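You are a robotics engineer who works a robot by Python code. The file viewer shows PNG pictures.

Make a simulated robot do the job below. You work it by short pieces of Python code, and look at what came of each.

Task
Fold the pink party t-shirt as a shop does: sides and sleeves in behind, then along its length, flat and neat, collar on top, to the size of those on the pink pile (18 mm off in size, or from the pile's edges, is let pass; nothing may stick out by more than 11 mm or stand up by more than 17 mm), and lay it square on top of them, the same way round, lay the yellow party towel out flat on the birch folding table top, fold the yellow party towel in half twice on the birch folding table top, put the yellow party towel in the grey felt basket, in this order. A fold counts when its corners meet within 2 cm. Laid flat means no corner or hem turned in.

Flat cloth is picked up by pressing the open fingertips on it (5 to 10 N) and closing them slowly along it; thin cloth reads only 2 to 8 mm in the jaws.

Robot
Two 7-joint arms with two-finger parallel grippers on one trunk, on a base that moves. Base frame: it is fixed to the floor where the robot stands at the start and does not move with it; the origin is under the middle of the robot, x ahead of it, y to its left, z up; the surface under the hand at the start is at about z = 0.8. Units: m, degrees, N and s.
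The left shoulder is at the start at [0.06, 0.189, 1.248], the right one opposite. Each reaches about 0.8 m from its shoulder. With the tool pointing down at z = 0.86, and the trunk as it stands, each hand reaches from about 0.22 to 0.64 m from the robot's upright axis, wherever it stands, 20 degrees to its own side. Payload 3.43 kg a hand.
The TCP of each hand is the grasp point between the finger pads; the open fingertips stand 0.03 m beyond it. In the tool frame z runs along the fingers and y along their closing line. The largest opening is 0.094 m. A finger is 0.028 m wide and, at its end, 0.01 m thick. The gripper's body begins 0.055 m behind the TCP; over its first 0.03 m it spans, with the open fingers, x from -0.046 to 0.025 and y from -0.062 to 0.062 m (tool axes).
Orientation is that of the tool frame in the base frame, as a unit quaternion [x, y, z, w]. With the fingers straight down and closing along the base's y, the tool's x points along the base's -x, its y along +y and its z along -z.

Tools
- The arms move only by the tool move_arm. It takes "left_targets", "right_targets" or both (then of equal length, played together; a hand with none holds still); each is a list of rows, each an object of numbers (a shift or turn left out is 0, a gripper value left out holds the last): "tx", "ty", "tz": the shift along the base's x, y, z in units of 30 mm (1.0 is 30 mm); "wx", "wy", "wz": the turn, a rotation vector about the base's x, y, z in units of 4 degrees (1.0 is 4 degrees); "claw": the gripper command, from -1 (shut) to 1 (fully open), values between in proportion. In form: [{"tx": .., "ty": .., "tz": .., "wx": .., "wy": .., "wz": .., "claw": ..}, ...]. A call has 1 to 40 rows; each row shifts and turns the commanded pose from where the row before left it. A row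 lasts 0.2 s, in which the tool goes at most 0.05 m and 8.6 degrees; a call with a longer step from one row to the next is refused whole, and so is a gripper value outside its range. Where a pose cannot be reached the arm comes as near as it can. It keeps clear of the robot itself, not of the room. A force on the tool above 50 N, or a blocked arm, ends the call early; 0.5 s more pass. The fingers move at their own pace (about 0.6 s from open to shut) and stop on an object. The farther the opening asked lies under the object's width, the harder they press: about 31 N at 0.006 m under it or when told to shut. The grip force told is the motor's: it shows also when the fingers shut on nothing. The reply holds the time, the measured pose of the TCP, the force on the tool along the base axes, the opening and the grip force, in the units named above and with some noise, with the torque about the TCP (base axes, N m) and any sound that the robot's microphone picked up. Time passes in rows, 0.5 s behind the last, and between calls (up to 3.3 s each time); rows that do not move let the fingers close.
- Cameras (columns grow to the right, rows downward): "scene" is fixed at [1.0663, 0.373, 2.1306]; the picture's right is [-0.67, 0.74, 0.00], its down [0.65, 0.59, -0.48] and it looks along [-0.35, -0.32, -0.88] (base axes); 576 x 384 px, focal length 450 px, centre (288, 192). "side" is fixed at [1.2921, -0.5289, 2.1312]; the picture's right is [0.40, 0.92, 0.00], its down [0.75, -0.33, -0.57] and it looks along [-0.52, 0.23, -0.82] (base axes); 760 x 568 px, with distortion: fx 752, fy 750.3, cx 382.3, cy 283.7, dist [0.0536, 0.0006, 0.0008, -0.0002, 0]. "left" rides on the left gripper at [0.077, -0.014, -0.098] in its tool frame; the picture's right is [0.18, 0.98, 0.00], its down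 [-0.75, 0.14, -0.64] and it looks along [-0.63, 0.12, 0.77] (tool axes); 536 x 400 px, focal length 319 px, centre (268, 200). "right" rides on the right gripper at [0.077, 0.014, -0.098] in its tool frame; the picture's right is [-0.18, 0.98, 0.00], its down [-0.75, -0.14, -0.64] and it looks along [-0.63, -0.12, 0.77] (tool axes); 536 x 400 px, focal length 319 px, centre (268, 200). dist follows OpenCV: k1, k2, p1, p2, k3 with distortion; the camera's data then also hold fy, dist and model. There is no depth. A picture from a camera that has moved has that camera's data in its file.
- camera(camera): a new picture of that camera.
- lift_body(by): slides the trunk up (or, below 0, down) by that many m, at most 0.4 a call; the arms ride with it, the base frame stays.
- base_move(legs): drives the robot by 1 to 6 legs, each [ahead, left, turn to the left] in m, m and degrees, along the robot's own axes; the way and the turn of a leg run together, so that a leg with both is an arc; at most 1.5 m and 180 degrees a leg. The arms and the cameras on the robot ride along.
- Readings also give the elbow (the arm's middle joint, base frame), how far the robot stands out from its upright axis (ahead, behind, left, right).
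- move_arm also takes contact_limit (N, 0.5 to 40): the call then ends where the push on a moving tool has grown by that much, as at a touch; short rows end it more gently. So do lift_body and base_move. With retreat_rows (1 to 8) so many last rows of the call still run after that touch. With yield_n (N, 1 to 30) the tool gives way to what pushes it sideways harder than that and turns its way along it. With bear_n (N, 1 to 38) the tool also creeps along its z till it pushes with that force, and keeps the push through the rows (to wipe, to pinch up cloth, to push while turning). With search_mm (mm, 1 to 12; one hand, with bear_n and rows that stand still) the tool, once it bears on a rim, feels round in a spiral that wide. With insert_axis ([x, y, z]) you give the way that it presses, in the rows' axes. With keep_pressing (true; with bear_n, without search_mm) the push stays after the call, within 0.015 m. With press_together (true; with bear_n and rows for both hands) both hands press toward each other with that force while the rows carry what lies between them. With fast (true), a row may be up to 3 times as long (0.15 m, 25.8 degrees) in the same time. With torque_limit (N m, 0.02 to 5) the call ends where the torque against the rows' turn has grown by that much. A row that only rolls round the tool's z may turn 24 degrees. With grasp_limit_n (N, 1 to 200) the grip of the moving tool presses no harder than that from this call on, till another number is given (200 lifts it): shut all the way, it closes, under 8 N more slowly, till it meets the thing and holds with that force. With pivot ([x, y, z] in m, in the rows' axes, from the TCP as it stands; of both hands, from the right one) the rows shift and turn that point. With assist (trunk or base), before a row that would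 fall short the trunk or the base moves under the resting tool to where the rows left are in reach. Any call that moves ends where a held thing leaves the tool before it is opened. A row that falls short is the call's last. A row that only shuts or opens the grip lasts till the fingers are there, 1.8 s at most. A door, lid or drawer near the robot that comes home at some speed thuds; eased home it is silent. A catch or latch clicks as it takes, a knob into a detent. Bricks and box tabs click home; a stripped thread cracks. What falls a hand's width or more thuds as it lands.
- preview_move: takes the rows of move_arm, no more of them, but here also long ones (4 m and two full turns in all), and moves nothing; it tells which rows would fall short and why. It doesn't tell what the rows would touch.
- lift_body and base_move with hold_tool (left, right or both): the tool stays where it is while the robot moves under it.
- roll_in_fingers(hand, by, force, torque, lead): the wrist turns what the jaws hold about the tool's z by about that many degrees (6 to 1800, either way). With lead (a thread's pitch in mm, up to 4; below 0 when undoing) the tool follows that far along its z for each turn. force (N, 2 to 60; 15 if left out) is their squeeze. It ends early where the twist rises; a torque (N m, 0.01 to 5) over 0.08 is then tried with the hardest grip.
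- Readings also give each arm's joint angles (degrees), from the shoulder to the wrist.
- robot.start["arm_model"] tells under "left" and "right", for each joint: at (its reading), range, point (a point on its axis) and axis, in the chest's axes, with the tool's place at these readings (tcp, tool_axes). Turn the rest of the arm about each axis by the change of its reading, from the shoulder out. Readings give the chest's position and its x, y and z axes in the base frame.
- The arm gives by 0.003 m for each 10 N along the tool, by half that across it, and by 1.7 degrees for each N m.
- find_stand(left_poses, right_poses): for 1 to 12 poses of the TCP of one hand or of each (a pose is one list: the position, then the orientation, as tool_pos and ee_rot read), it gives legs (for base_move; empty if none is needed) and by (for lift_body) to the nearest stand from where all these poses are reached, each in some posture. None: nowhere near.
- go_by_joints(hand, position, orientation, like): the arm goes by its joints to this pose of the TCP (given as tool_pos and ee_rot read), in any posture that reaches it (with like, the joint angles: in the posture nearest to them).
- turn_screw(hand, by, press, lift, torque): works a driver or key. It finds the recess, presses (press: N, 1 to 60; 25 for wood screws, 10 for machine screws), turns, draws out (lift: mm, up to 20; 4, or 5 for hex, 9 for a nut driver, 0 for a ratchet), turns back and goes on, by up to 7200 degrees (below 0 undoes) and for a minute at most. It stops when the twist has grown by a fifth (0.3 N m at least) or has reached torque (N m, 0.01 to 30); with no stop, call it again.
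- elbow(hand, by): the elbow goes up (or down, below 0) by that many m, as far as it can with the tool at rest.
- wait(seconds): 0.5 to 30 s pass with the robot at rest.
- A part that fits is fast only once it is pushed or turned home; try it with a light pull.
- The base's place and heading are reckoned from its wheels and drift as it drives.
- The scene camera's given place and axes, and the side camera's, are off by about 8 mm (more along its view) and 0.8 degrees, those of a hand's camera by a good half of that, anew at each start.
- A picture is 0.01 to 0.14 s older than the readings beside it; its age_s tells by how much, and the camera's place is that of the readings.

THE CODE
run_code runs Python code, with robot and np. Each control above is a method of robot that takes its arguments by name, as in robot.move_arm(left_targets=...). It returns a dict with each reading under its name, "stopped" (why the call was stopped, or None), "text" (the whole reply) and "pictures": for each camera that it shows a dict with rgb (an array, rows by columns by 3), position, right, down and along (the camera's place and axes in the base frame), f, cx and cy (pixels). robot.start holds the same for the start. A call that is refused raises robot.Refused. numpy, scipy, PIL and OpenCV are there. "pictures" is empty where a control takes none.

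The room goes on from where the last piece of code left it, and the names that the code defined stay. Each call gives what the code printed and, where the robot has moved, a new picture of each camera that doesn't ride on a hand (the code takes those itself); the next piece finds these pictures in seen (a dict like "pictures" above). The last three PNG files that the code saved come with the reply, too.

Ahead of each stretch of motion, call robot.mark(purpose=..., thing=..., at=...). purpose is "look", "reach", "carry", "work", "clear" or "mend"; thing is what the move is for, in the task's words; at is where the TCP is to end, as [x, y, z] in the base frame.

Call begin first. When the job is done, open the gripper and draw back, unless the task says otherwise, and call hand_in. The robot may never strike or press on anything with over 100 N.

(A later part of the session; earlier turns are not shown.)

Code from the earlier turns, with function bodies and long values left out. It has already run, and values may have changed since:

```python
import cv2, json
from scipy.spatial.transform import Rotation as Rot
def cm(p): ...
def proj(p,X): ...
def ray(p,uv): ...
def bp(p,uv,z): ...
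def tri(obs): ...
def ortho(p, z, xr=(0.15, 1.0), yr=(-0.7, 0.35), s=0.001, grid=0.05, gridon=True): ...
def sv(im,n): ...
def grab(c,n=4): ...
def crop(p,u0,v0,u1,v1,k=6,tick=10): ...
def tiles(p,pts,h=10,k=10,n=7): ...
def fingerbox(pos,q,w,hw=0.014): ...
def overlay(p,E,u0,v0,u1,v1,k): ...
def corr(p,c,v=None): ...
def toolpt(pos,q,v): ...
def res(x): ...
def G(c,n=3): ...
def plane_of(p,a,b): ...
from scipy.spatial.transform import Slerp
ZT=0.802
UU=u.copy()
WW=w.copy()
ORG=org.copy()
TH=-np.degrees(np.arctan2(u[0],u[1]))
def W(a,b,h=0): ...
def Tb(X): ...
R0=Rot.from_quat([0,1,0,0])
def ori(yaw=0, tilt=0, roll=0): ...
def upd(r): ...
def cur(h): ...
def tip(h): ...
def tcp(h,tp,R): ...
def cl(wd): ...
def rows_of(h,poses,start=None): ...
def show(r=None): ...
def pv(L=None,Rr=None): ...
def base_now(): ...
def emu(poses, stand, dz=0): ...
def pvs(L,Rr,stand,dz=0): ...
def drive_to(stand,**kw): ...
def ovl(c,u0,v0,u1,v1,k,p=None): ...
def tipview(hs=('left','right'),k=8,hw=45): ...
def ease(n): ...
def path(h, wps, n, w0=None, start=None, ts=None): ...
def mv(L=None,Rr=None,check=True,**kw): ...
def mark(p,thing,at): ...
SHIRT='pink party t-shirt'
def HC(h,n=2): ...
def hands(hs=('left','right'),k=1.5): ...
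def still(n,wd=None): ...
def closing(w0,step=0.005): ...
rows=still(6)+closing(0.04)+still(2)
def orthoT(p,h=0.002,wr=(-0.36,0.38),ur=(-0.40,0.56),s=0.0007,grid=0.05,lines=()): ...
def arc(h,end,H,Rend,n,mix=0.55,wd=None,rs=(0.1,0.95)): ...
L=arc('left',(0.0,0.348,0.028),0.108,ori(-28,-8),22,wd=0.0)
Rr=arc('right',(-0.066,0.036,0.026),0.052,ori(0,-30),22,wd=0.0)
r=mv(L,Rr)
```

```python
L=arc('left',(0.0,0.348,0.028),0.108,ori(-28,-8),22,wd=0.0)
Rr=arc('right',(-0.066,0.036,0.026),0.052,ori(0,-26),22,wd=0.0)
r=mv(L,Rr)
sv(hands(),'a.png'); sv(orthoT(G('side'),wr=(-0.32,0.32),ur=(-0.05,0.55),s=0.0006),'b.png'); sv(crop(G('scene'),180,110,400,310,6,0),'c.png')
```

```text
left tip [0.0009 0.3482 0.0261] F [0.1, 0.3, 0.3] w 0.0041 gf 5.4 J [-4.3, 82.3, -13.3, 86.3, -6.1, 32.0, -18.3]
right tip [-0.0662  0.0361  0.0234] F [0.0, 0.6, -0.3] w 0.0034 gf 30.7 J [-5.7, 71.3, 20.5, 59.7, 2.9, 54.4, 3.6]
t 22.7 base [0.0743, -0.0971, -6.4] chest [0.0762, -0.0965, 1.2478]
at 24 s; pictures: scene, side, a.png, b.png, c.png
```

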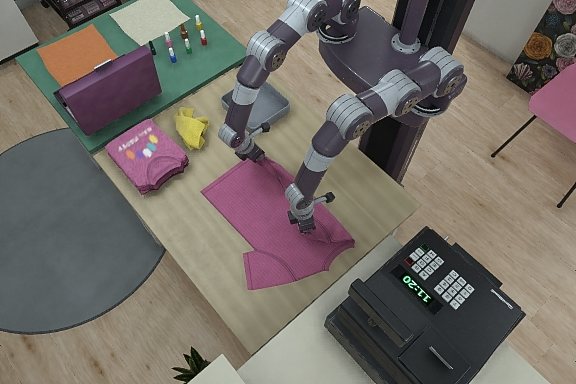

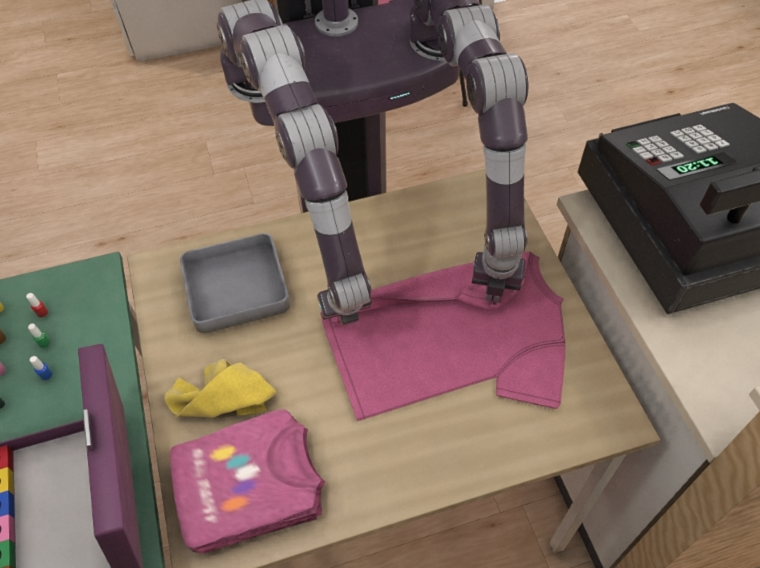

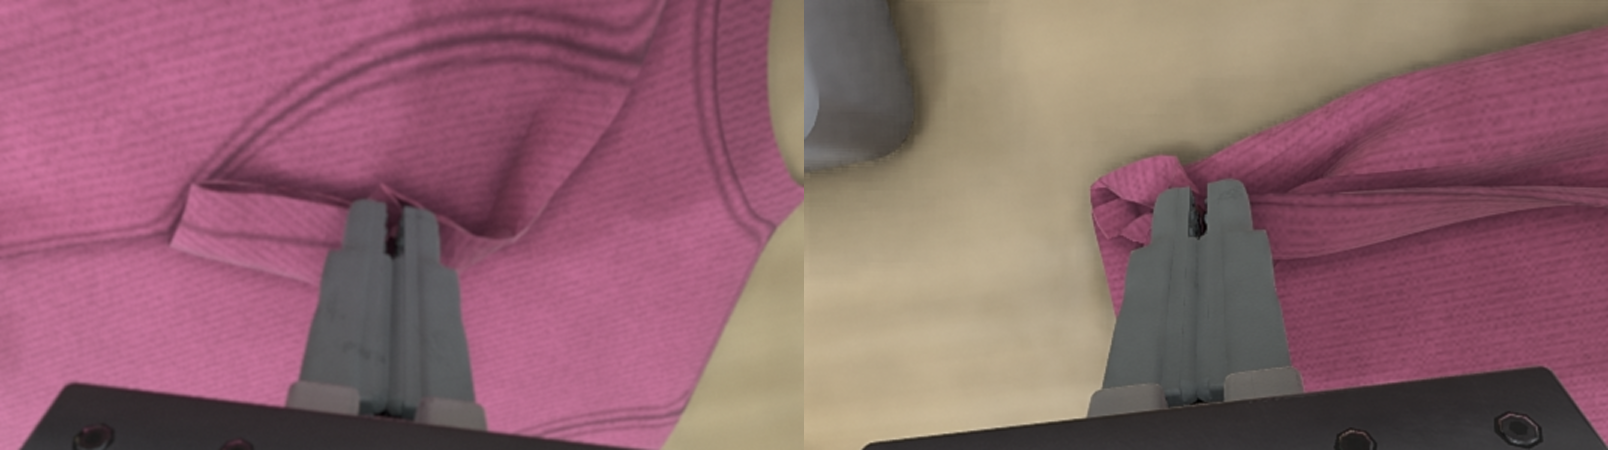

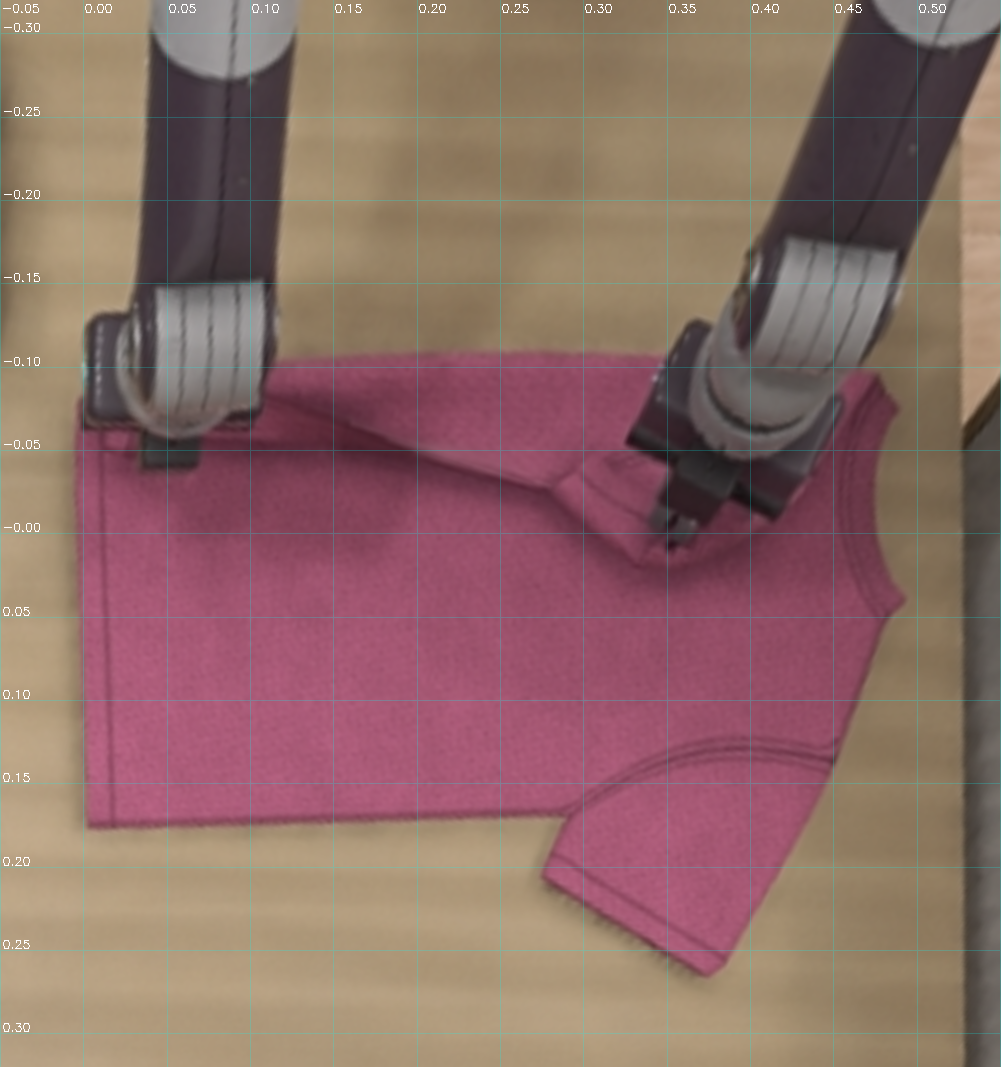

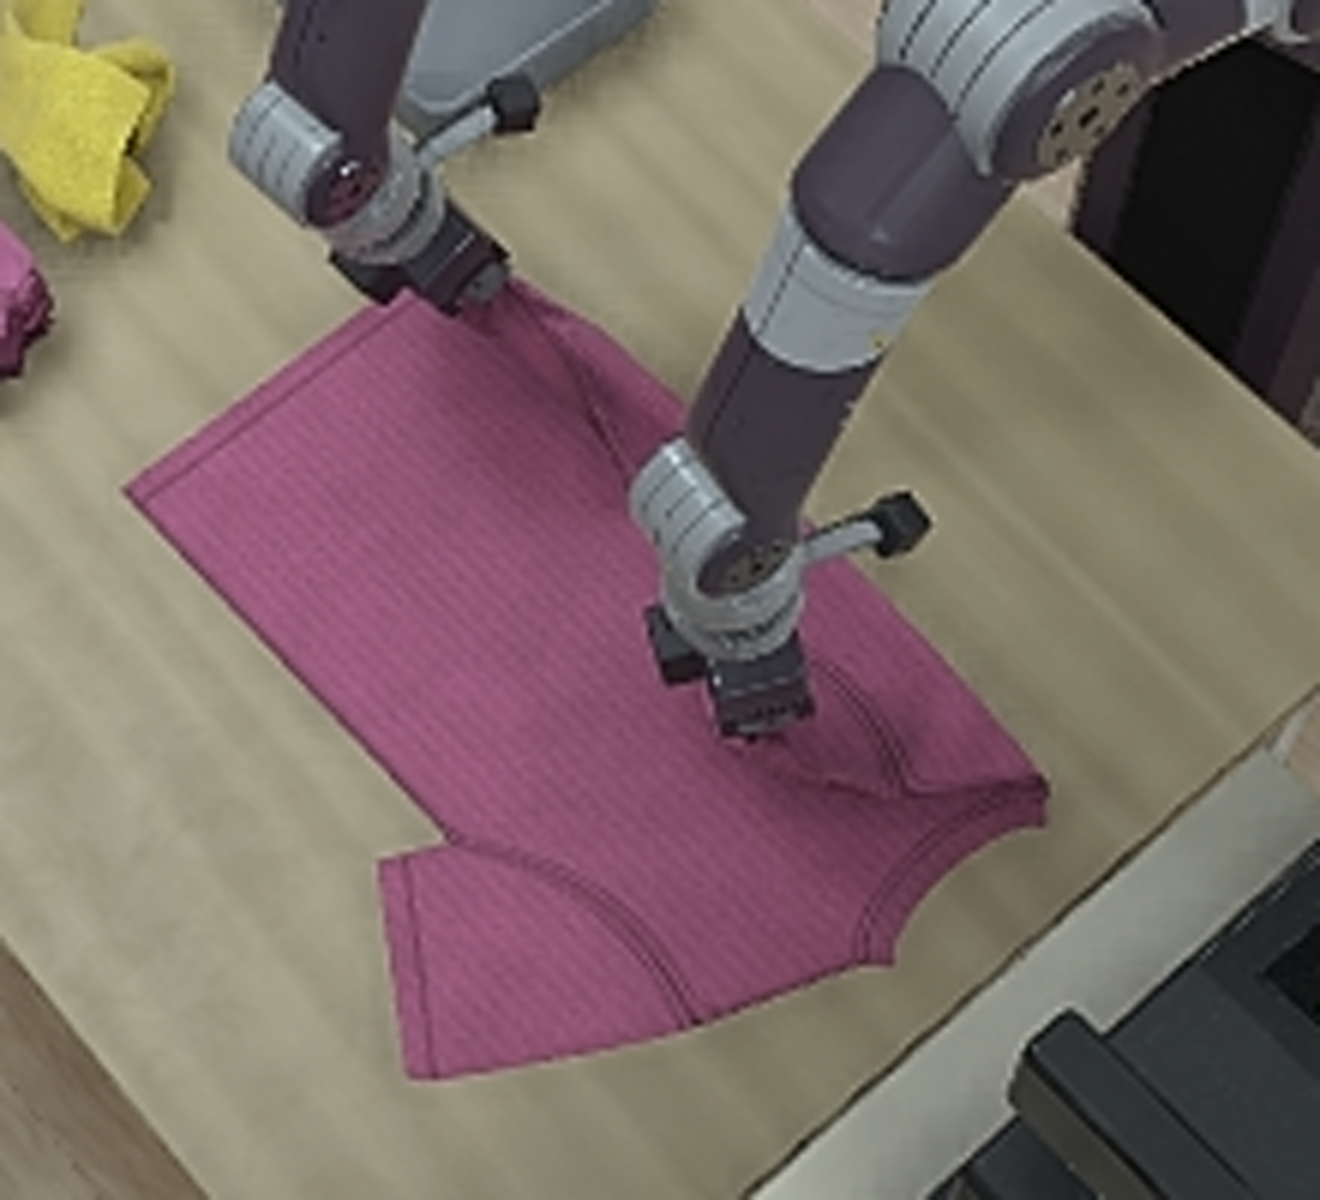

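```python
kw=dict(wr=(-0.16,0.06),ur=(-0.04,0.54),s=0.0004,grid=0.02)
sv(np.vstack([orthoT(HC('right'),0.008,**kw),orthoT(HC('left'),0.008,**kw)]),'a.png')
sv(np.vstack([orthoT(G('side'),0.008,**kw),orthoT(G('scene'),0.008,**kw)]),'b.png')
```

```text
at 29 s; pictures: a.png, b.png
```

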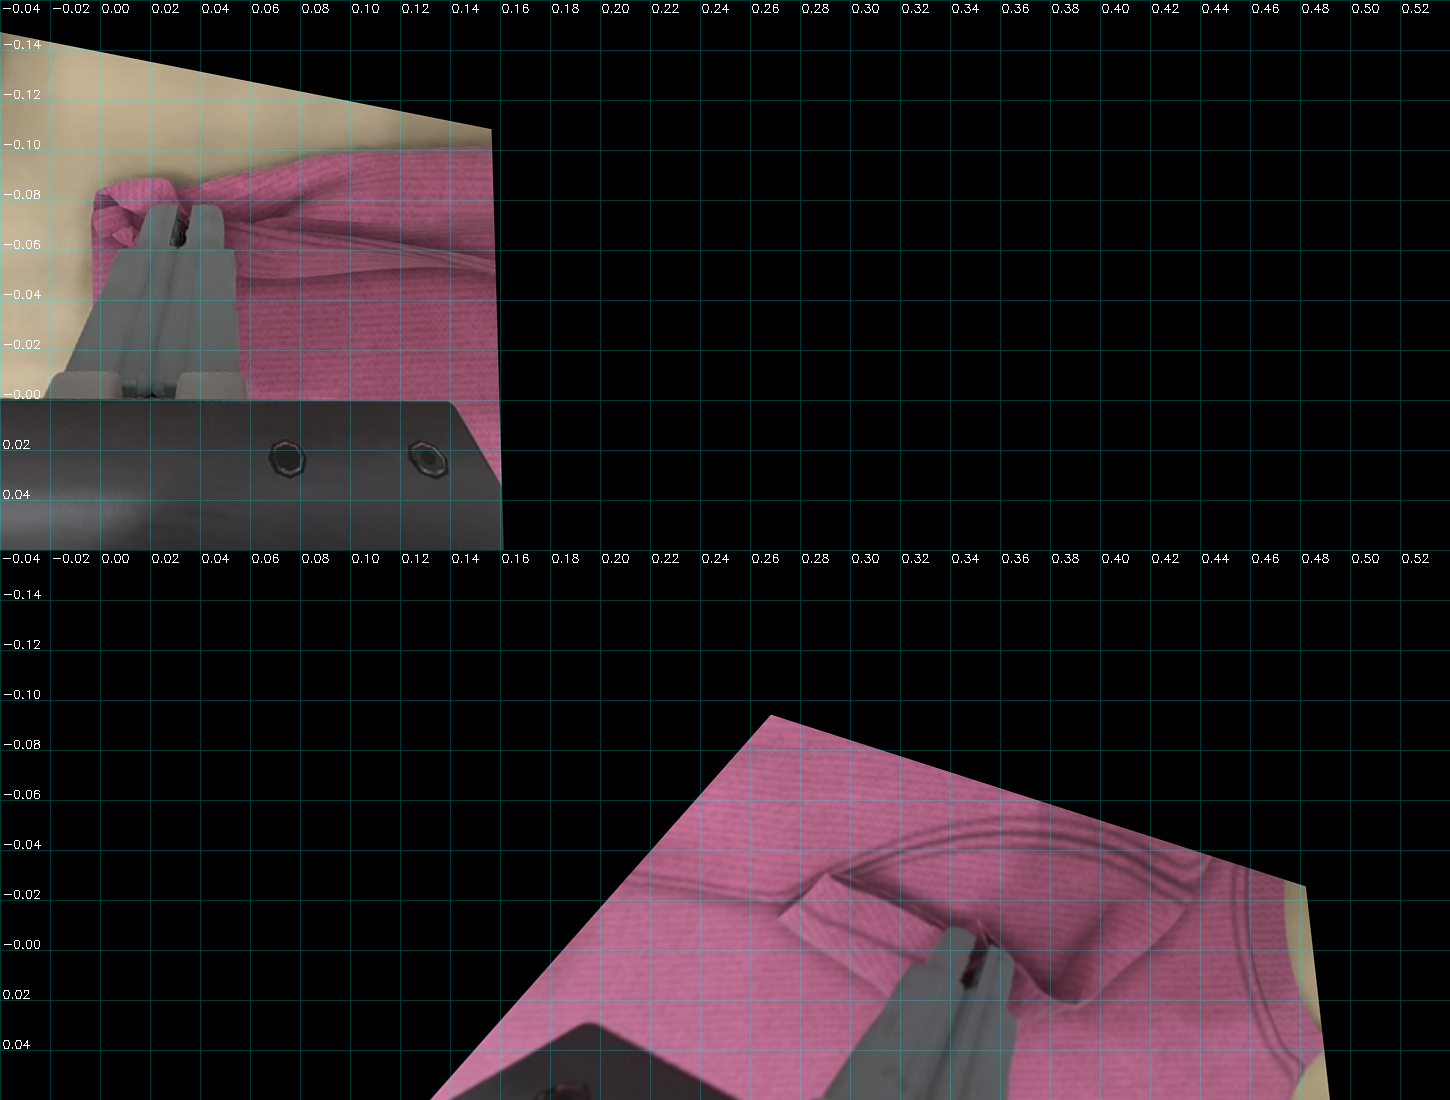

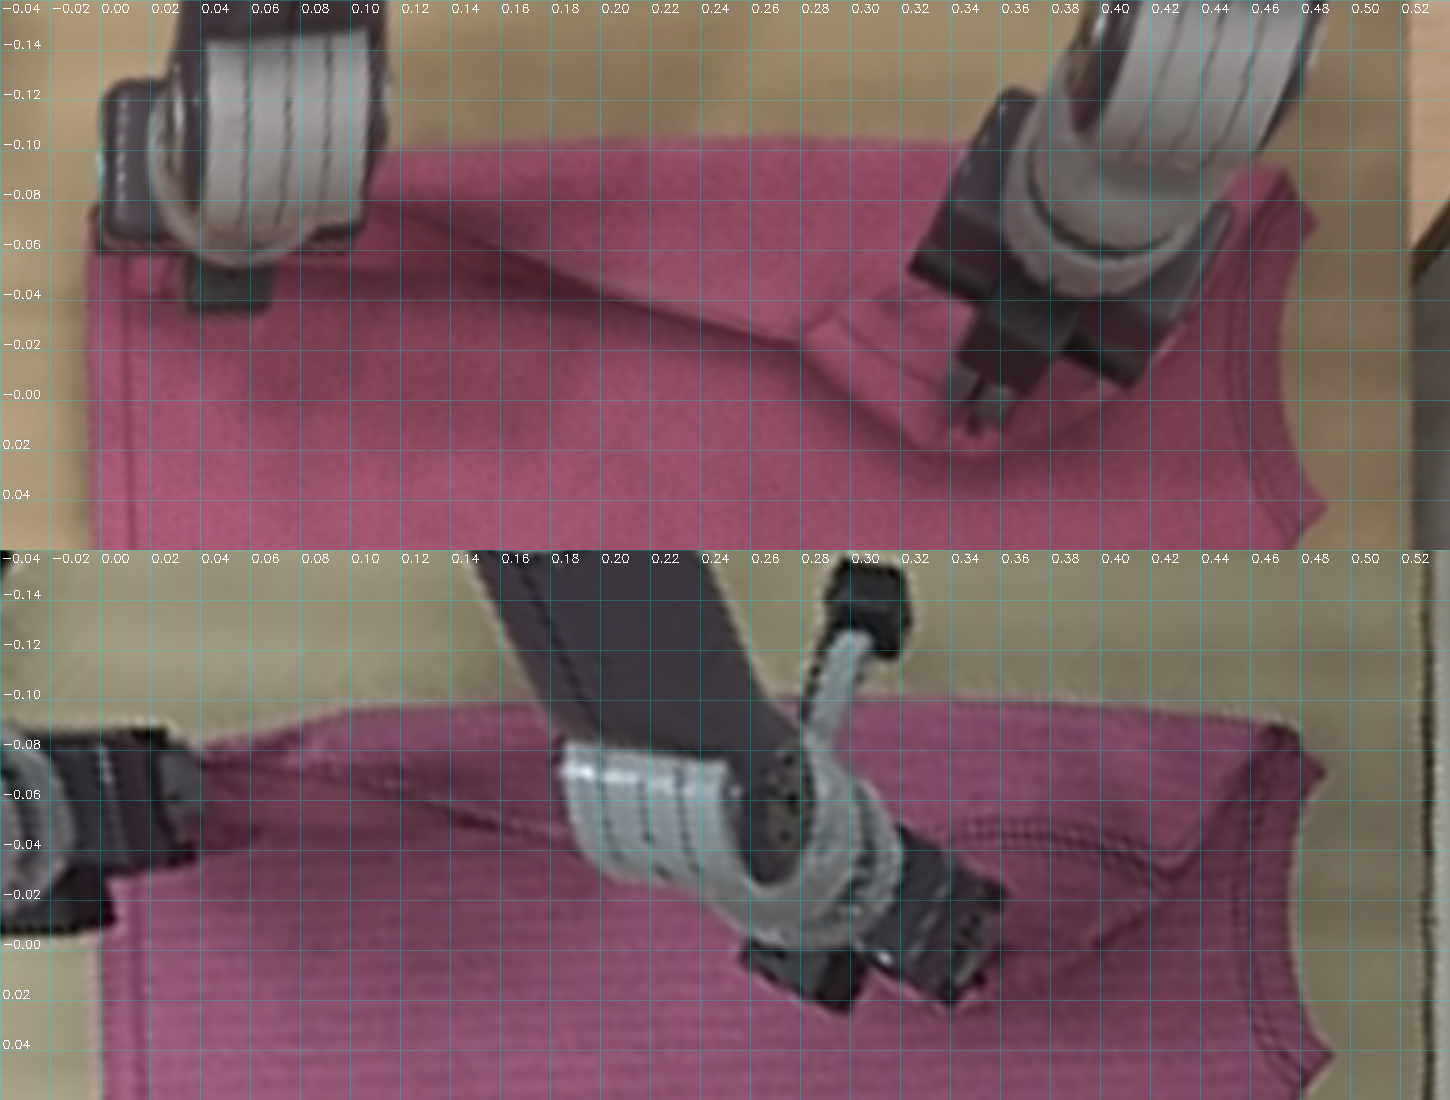

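```python
mark('work',SHIRT,W(-0.024,0.346,0.042))
def hold(ps,n,wd=None): return [(ps[-1][0],ps[-1][1],wd)]*n
L=path('left',[(W(-0.024,0.346,0.042),ori(-28,-14),None)],4)
Rr=path('right',[(W(-0.074,0.034,0.026),ori(0,-28),None)],4)
Rr+=[(Rr[-1][0],Rr[-1][1],0.02),(Rr[-1][0],Rr[-1][1],0.04)]
Rr+=path('right',[(W(-0.05,0.034,0.032),ori(0,-18),0.04),(W(-0.02,0.034,0.075),ori(0,-3),0.04)],7,start=Rr[-1],w0=0.04)
L+=hold(L,len(Rr)-len(L))
r=mv(L,Rr)
sv(hands(),'a.png')
sv(np.vstack([orthoT(G('side'),0.008,**kw),orthoT(G('scene'),0.008,**kw)]),'b.png')
```

```text
left tip [-0.0241  0.3462  0.0417] F [-0.2, -0.1, 0.4] w 0.0041 gf 5.5 J [-6.0, 80.5, -13.1, 88.1, -8.7, 37.7, -14.7]
right tip [-0.02    0.0342  0.0747] F [0.2, 0.1, -0.2] w 0.0403 gf 0.0 J [-6.1, 54.5, 19.7, 84.2, 0.3, 24.7, 6.0]
t 41.4 base [0.0743, -0.0971, -6.4] chest [0.0763, -0.0963, 1.2494]
at 41 s; pictures: scene, side, a.png, b.png
```

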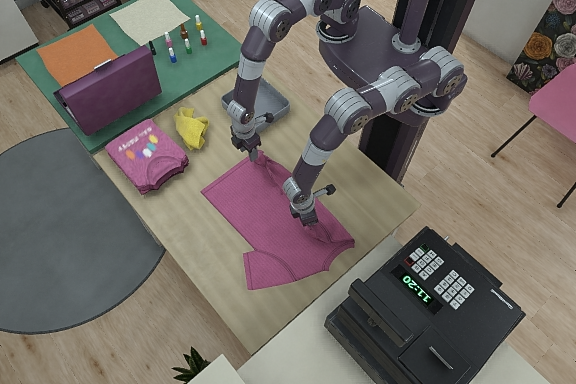

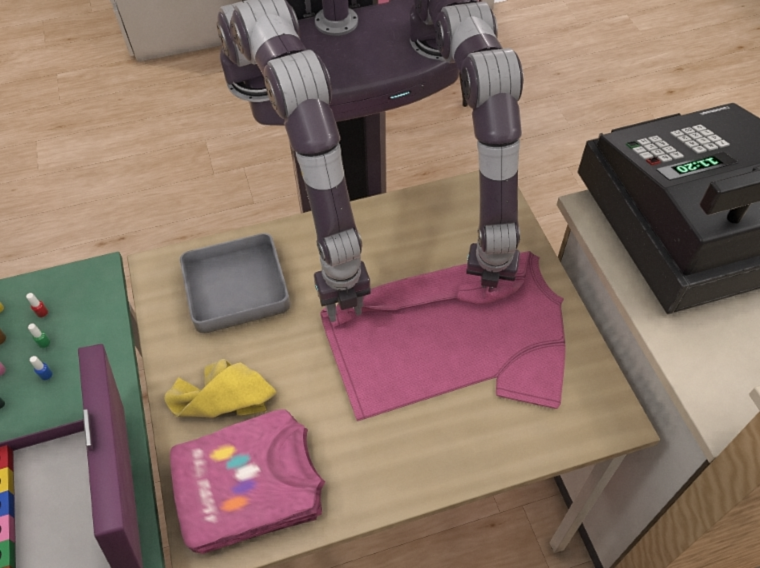

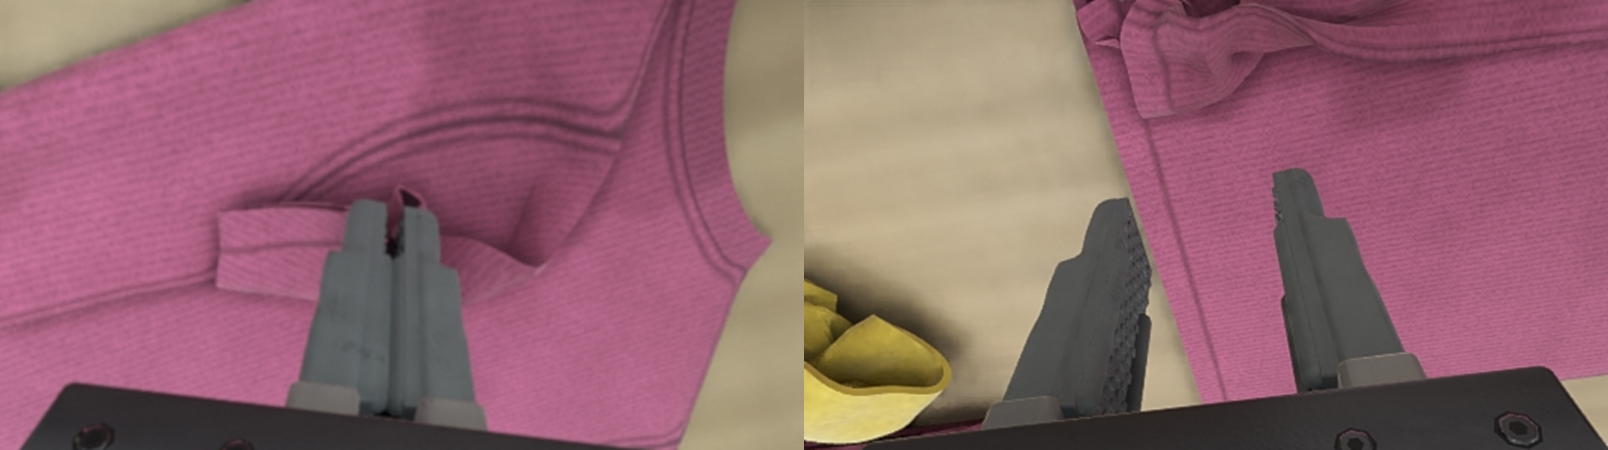

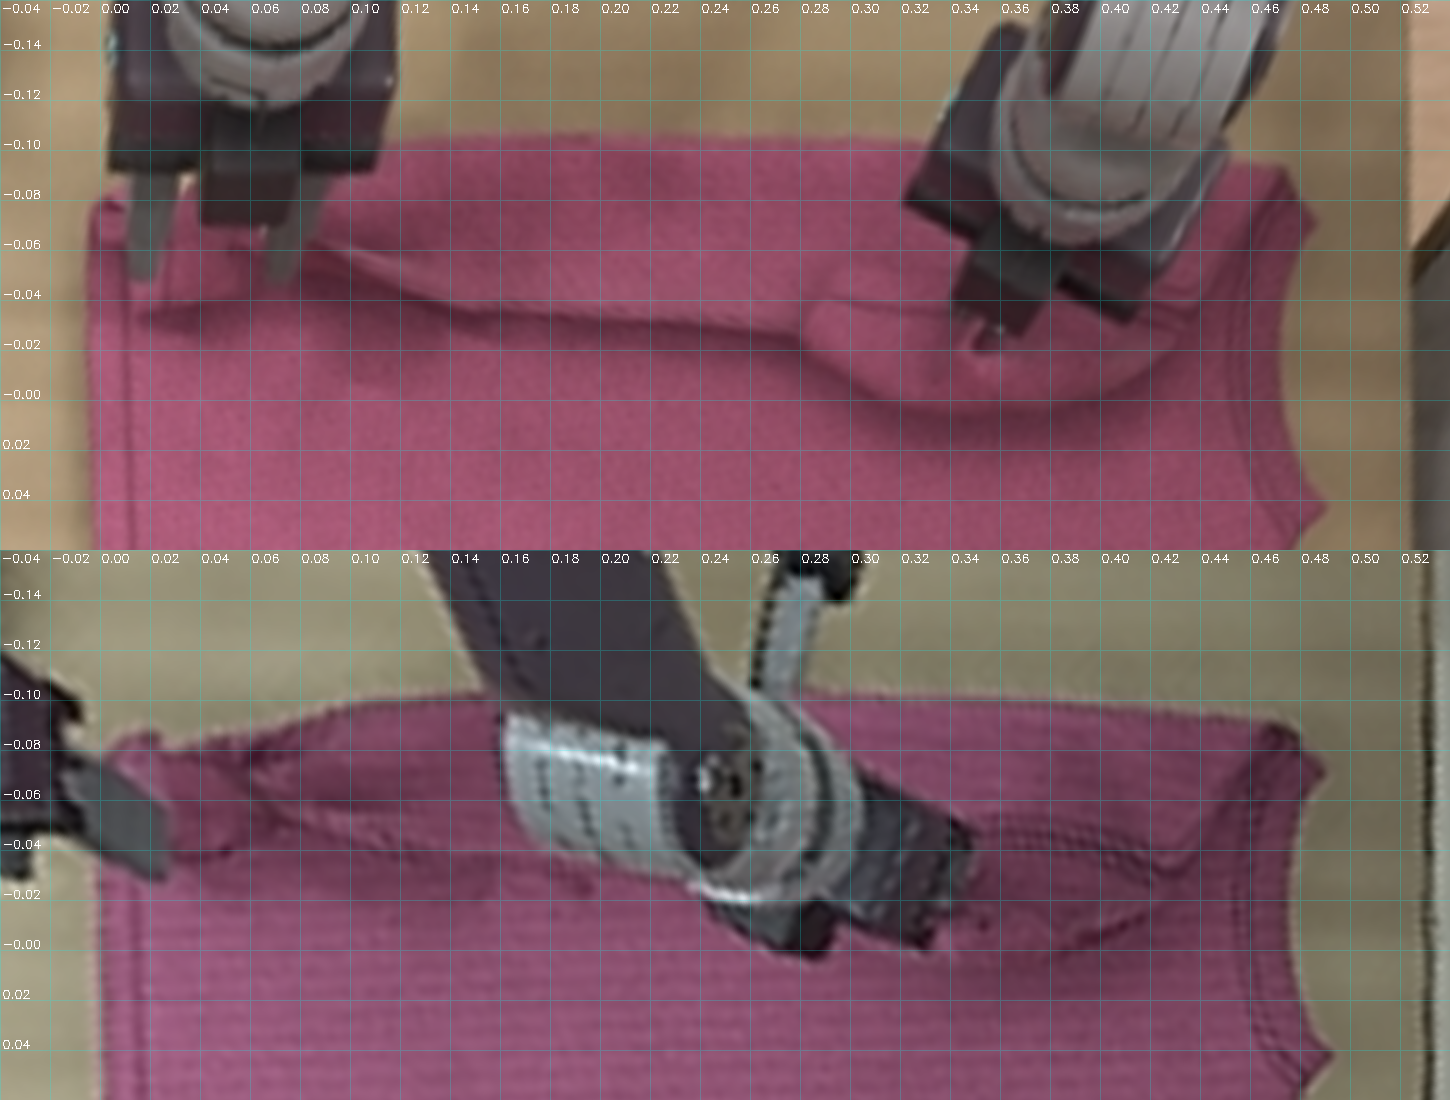

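```python
sv(crop(grab('right',4),150,0,450,130,5,0),'a.png')
sv(np.hstack([crop(G('side',6),310,270,410,350,8,0),crop(G('scene',6),232,135,298,188,12,0)[:640,:792].repeat(1,0)[:636].tolist() and cv2.resize(crop(G('scene',6),232,135,298,188,12,0),(800,640))]),'b.png')
```

```text
at 41 s; pictures: a.png, b.png
```

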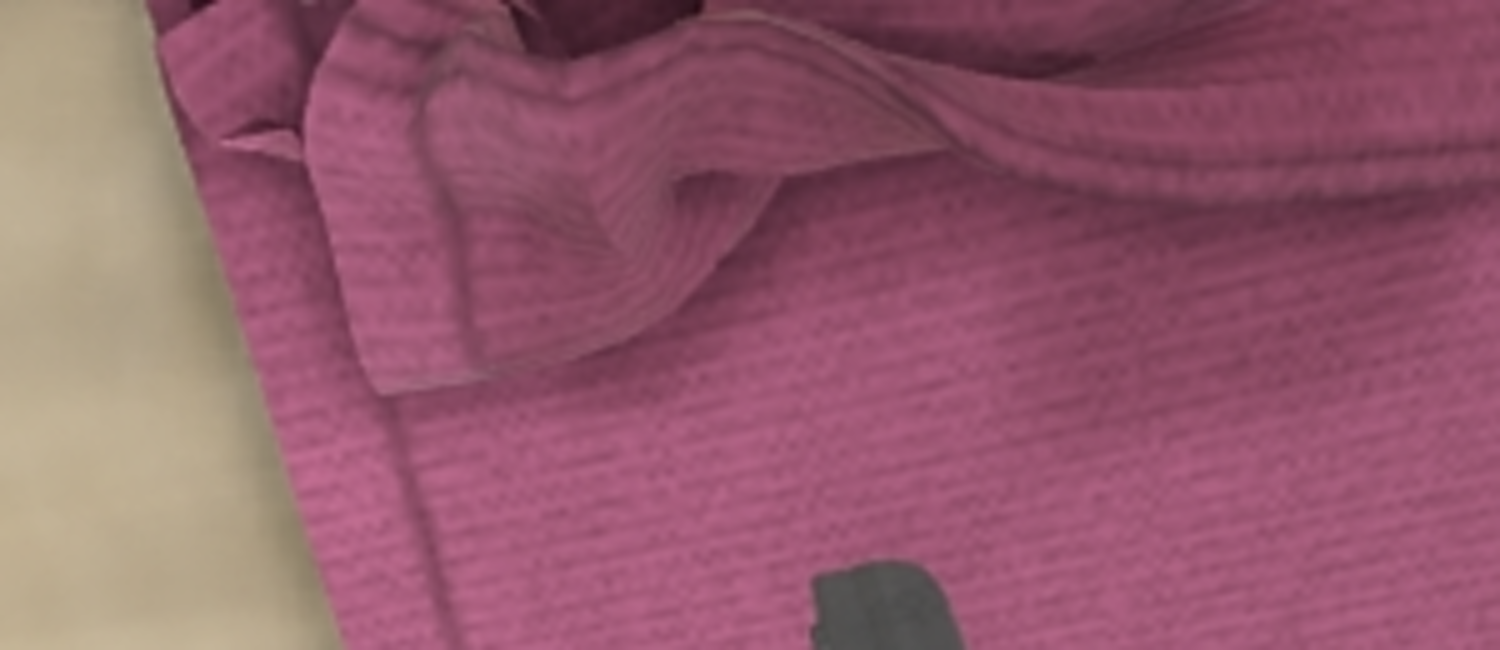

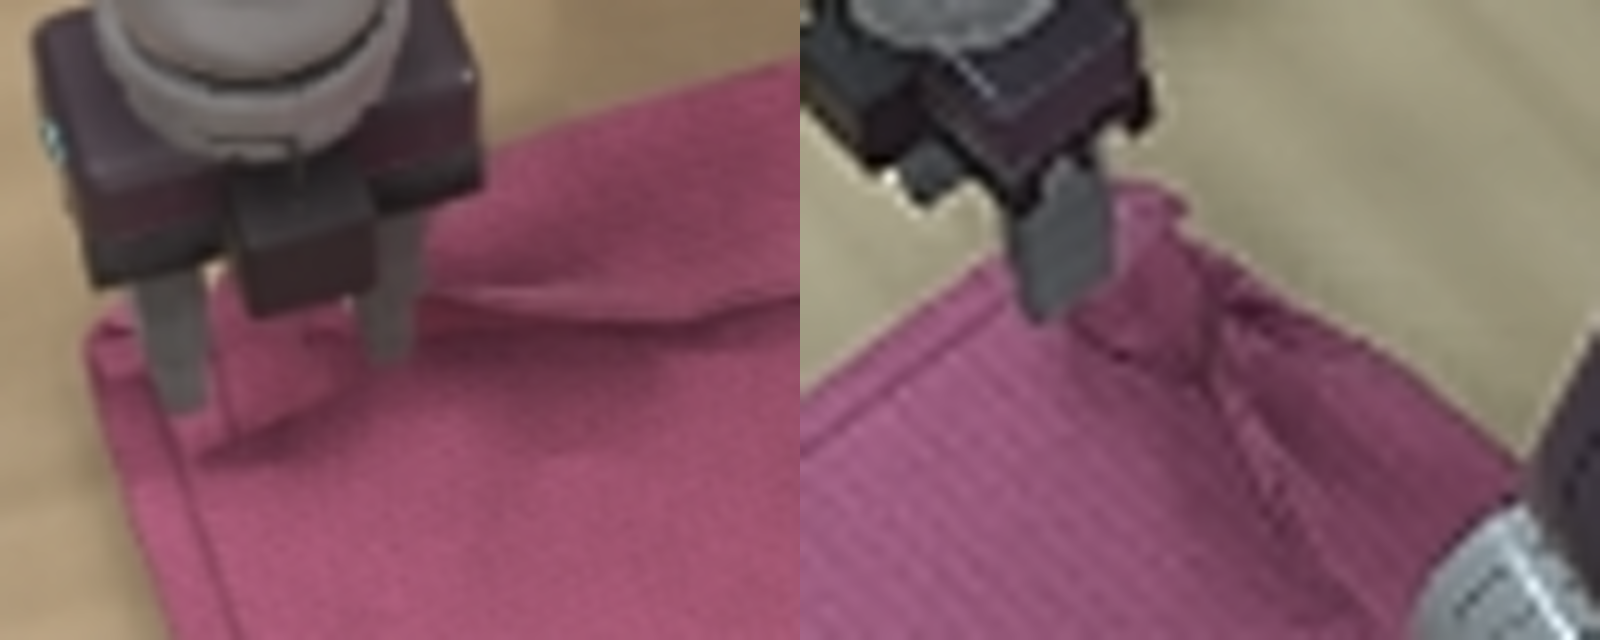

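```python
mark('mend',SHIRT,W(-0.105,0.035,0.05))
Rr=path('right',[(W(-0.105,0.035,0.052),ori(0,15),0.04)],7)
r=mv(None,Rr)
PH=grab('right',4); PHc=HC('right')
sv(crop(PH,100,0,440,260,4,20),'a.png')
sv(np.hstack([crop(G('side',6),305,260,405,340,8,10),cv2.resize(crop(G('scene',6),232,130,298,183,12,10),(800,640))]),'b.png')
```

```text
left tip [-0.0242  0.3462  0.0417] F [-0.2, 0.1, 0.5] w 0.0041 gf 4.6 J [-6.0, 82.0, -16.4, 89.7, -8.7, 37.9, -14.7]
right tip [-0.1049  0.0346  0.0528] F [0.2, 0.1, -0.1] w 0.0403 gf 0.1 J [-9.5, 56.8, 14.5, 122.2, 4.9, -28.9, 4.9]
t 44.0 base [0.0743, -0.0971, -6.4] chest [0.0758, -0.0965, 1.2481]
at 44 s; pictures: scene, side, a.png, b.png
```

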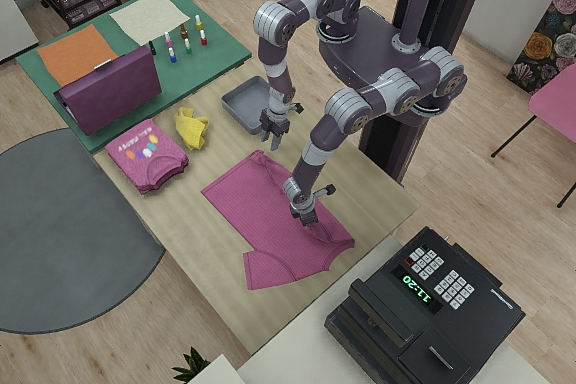

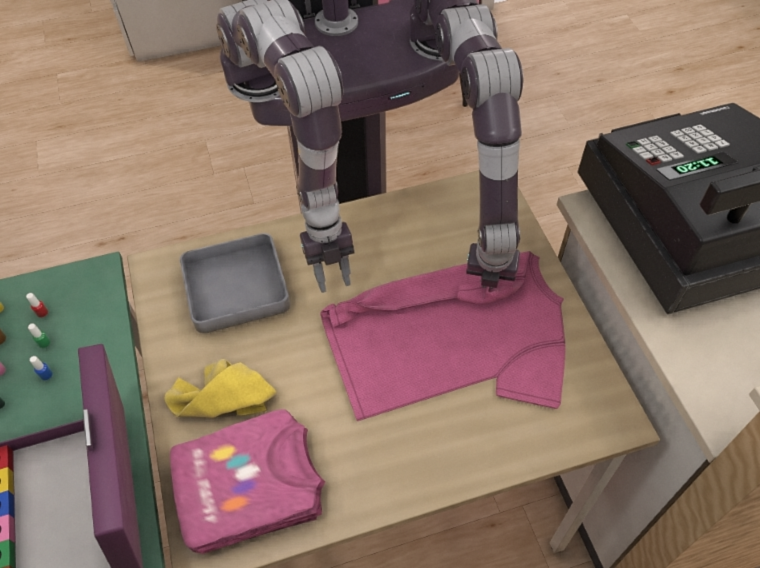

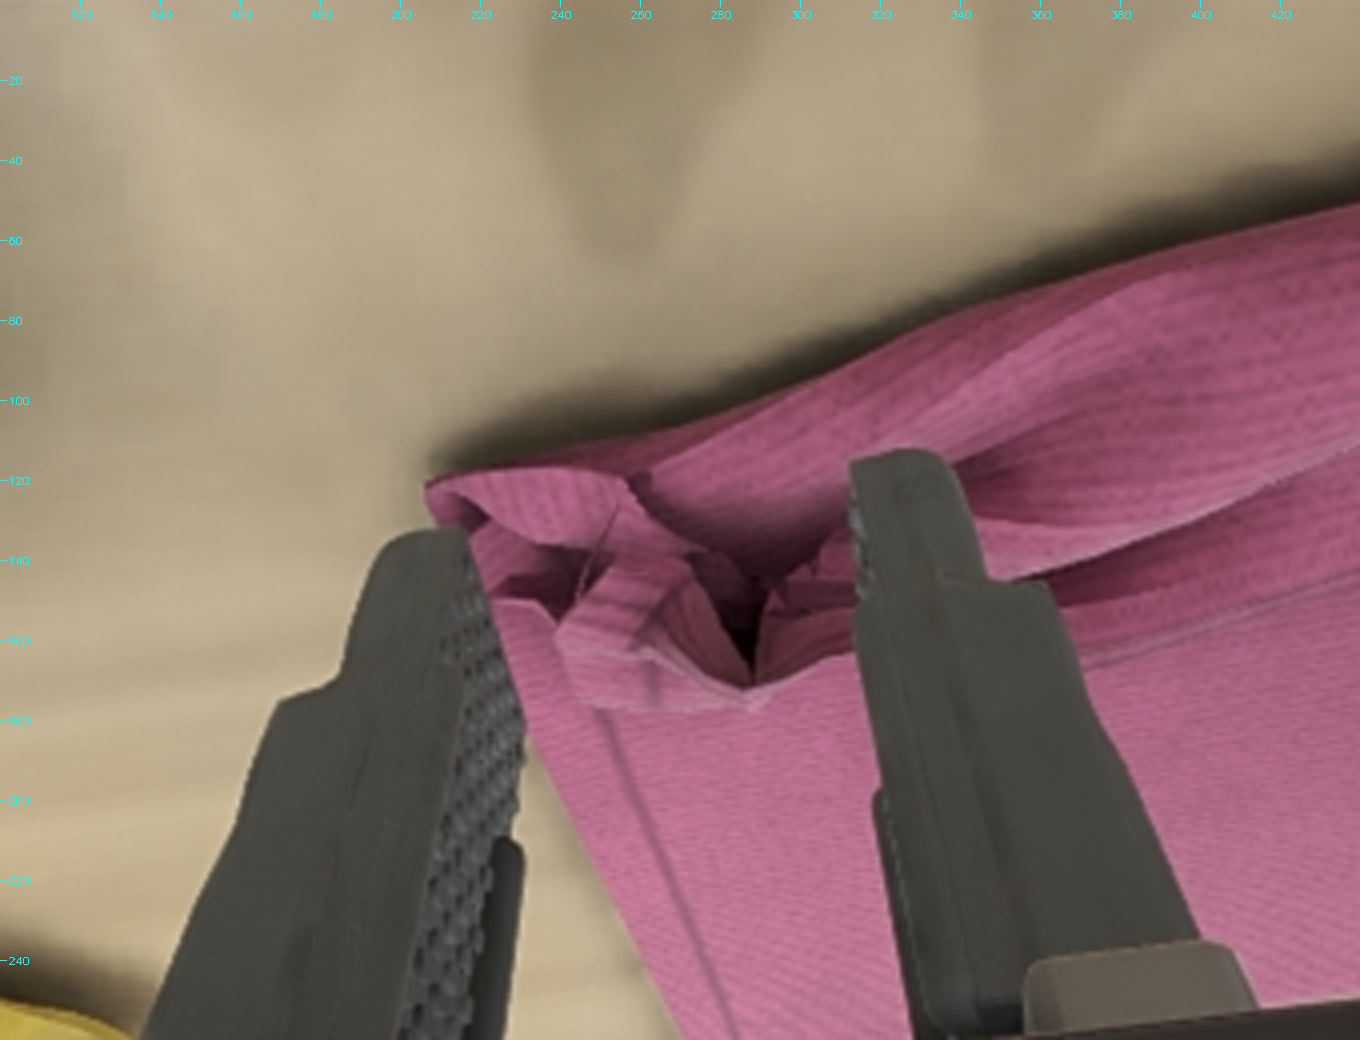

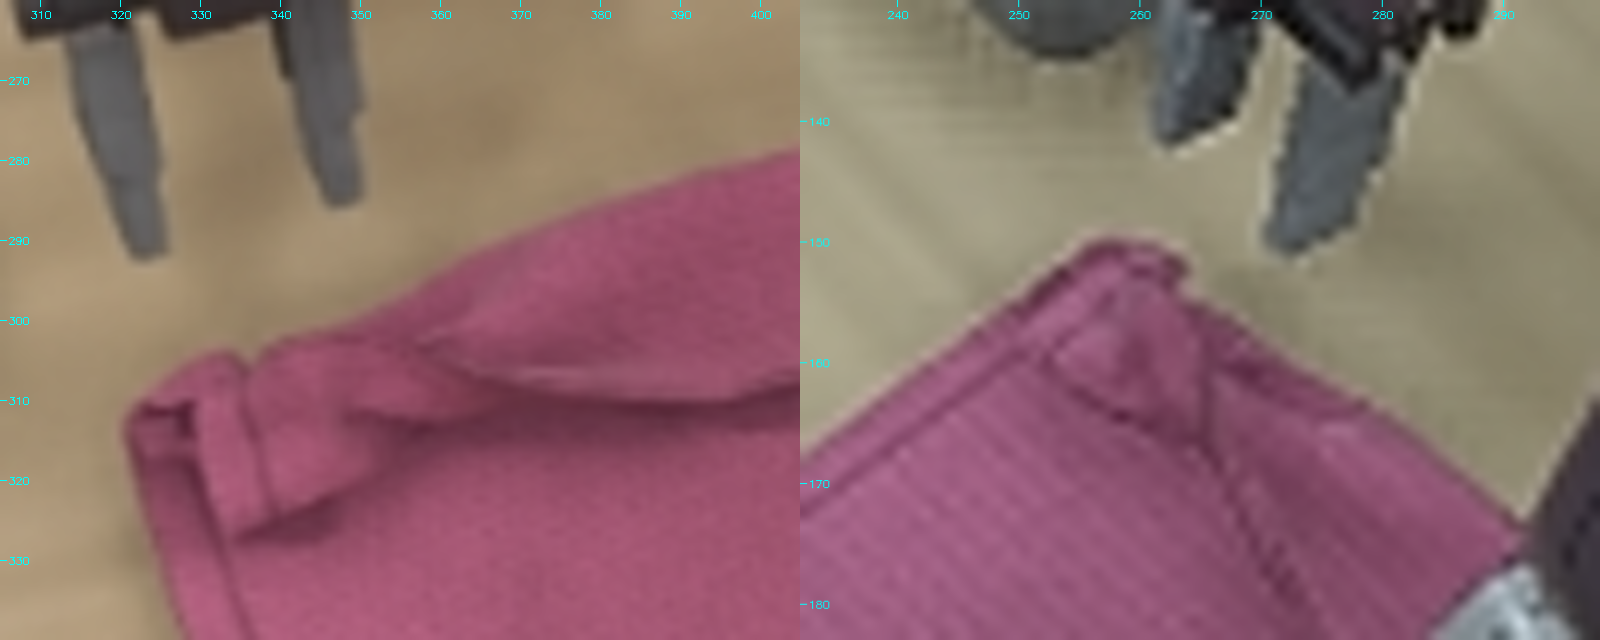

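```python
PS=G('side',6); PC=G('scene',6)
def epi(pa,uvs,pb,im,off,k):
    for i,uv in enumerate(uvs):
        for hh in np.arange(0,0.041,0.005):
            X=bp(pa,uv,ZT+hh)[0]; q=(proj(pb,X)[0]-off)*k
            cv2.circle(im,tuple(q.astype(int).tolist()),3 if round(hh*1000)%10==0 else 1,(0,255,0),-1)
        cv2.putText(im,str(i),tuple(q.astype(int).tolist()),0,0.5,(255,255,0),1)
        print(i,[np.round(Tb(bp(pa,uv,ZT+hh)[0]),3).tolist() for hh in (0.01,0.02,0.03)])
    return im
sv(epi(PS,[(334,327.5),(332,304),(339,302.5),(348,301.7),(357,303),(370,308),(395,310.5)],PHc,crop(PHc,160,60,536,260,4,0),np.array([160,60]),4),'a.png')
```

```text
0 [[-0.033, 0.014, 0.01], [-0.027, 0.013, 0.02], [-0.02, 0.012, 0.03]]
1 [[-0.089, 0.025, 0.01], [-0.083, 0.024, 0.02], [-0.076, 0.023, 0.03]]
2 [[-0.089, 0.04, 0.01], [-0.082, 0.038, 0.02], [-0.076, 0.037, 0.03]]
3 [[-0.085, 0.058, 0.01], [-0.078, 0.057, 0.02], [-0.072, 0.056, 0.03]]
4 [[-0.076, 0.075, 0.01], [-0.07, 0.074, 0.02], [-0.063, 0.072, 0.03]]
5 [[-0.056, 0.098, 0.01], [-0.05, 0.096, 0.02], [-0.043, 0.094, 0.03]]
6 [[-0.034, 0.145, 0.01], [-0.028, 0.143, 0.02], [-0.022, 0.141, 0.03]]
at 44 s; pictures: a.png
```

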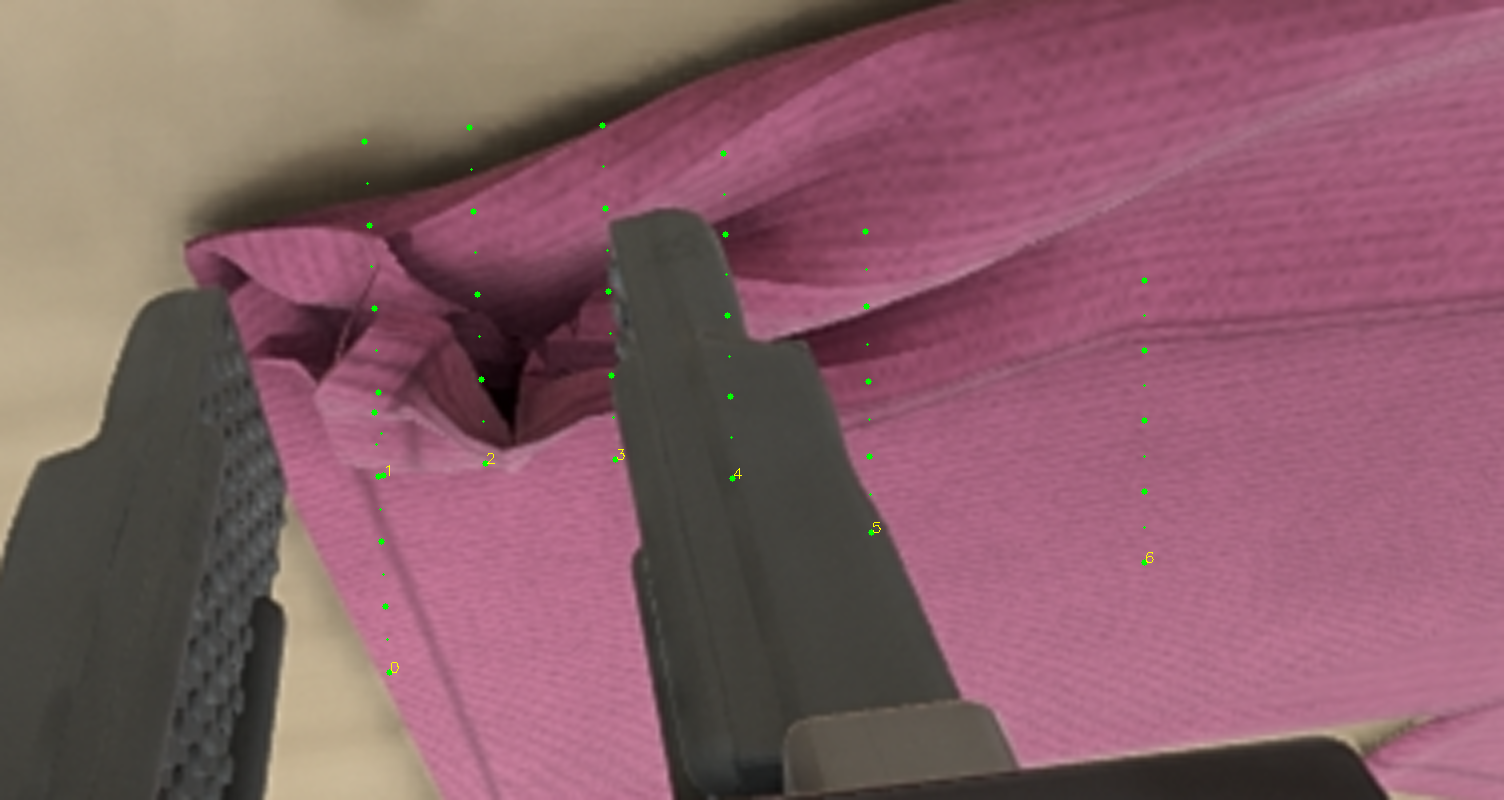

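```python
def oT(yaw=0,fw=0,lat=0):
    # yaw about the vertical, then the fingers lean toward +w by fw and toward +u by lat (table frame)
    return Rot.from_euler('z',TH,degrees=True)*Rot.from_rotvec(np.radians([lat,-fw,0]))*Rot.from_euler('z',yaw,degrees=True)*R0
here=(Tb(base_now()[0])[0],Tb(base_now()[0])[1],base_now()[1]-TH)
for dz in (0,0.06,0.12):
  for f in (-0.14,):
   for ft in (0,15):
    L=[(W(-0.10,0.346,0.15),oT(-10,0),None),(W(f-0.06,0.346,0.25),oT(0,ft),None),(W(f-0.06,0.346,0.33),oT(0,ft),None),(W(f,0.346,0.33),oT(0,ft+5),None),(W(f+0.1,0.346,0.24),oT(-15,25),None),(W(f+0.2,0.346,0.14),oT(-25,30),None),(W(f+0.32,0.346,0.035),oT(-30,35),None)]
    Rr=[(W(-0.068,0.052,0.017),oT(90),None),(W(f-0.06,0.052,0.2),oT(90,0),None),(W(f-0.06,0.052,0.27),oT(90,0),None),(W(f,0.052,0.27),oT(90,0),None),(W(f+0.1,0.052,0.18),oT(90,5),None),(W(f+0.2,0.052,0.09),oT(90,10),None),(W(f+0.27,0.052,0.02),oT(90,18),None)]
    print(dz,f,ft,pvs(L,Rr,here,dz))
```

```text
0 -0.14 0 every row is in reach
0 -0.14 15 every row is in reach
0.06 -0.14 0 every row is in reach
0.06 -0.14 15 left hand would fall short: row 2, 3 (row 2: the arm would meet the robot's body; short by 0.012 m and 2.0 degrees; another posture of the arm reaches the last pose)
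0.12 -0.14 0 left hand would fall short: row 7 (row 7: the arm is stretched; short by 0.006 m and 0.0 degrees; another posture of the arm reaches the last pose)
0.12 -0.14 15 left hand would fall short: row 3, 4, 7 (row 3: the arm would meet the robot's body; short by 0.076 m and 0.0 degrees; another posture of the arm reaches the last pose)
at 44 s; pictures: scene, side
```

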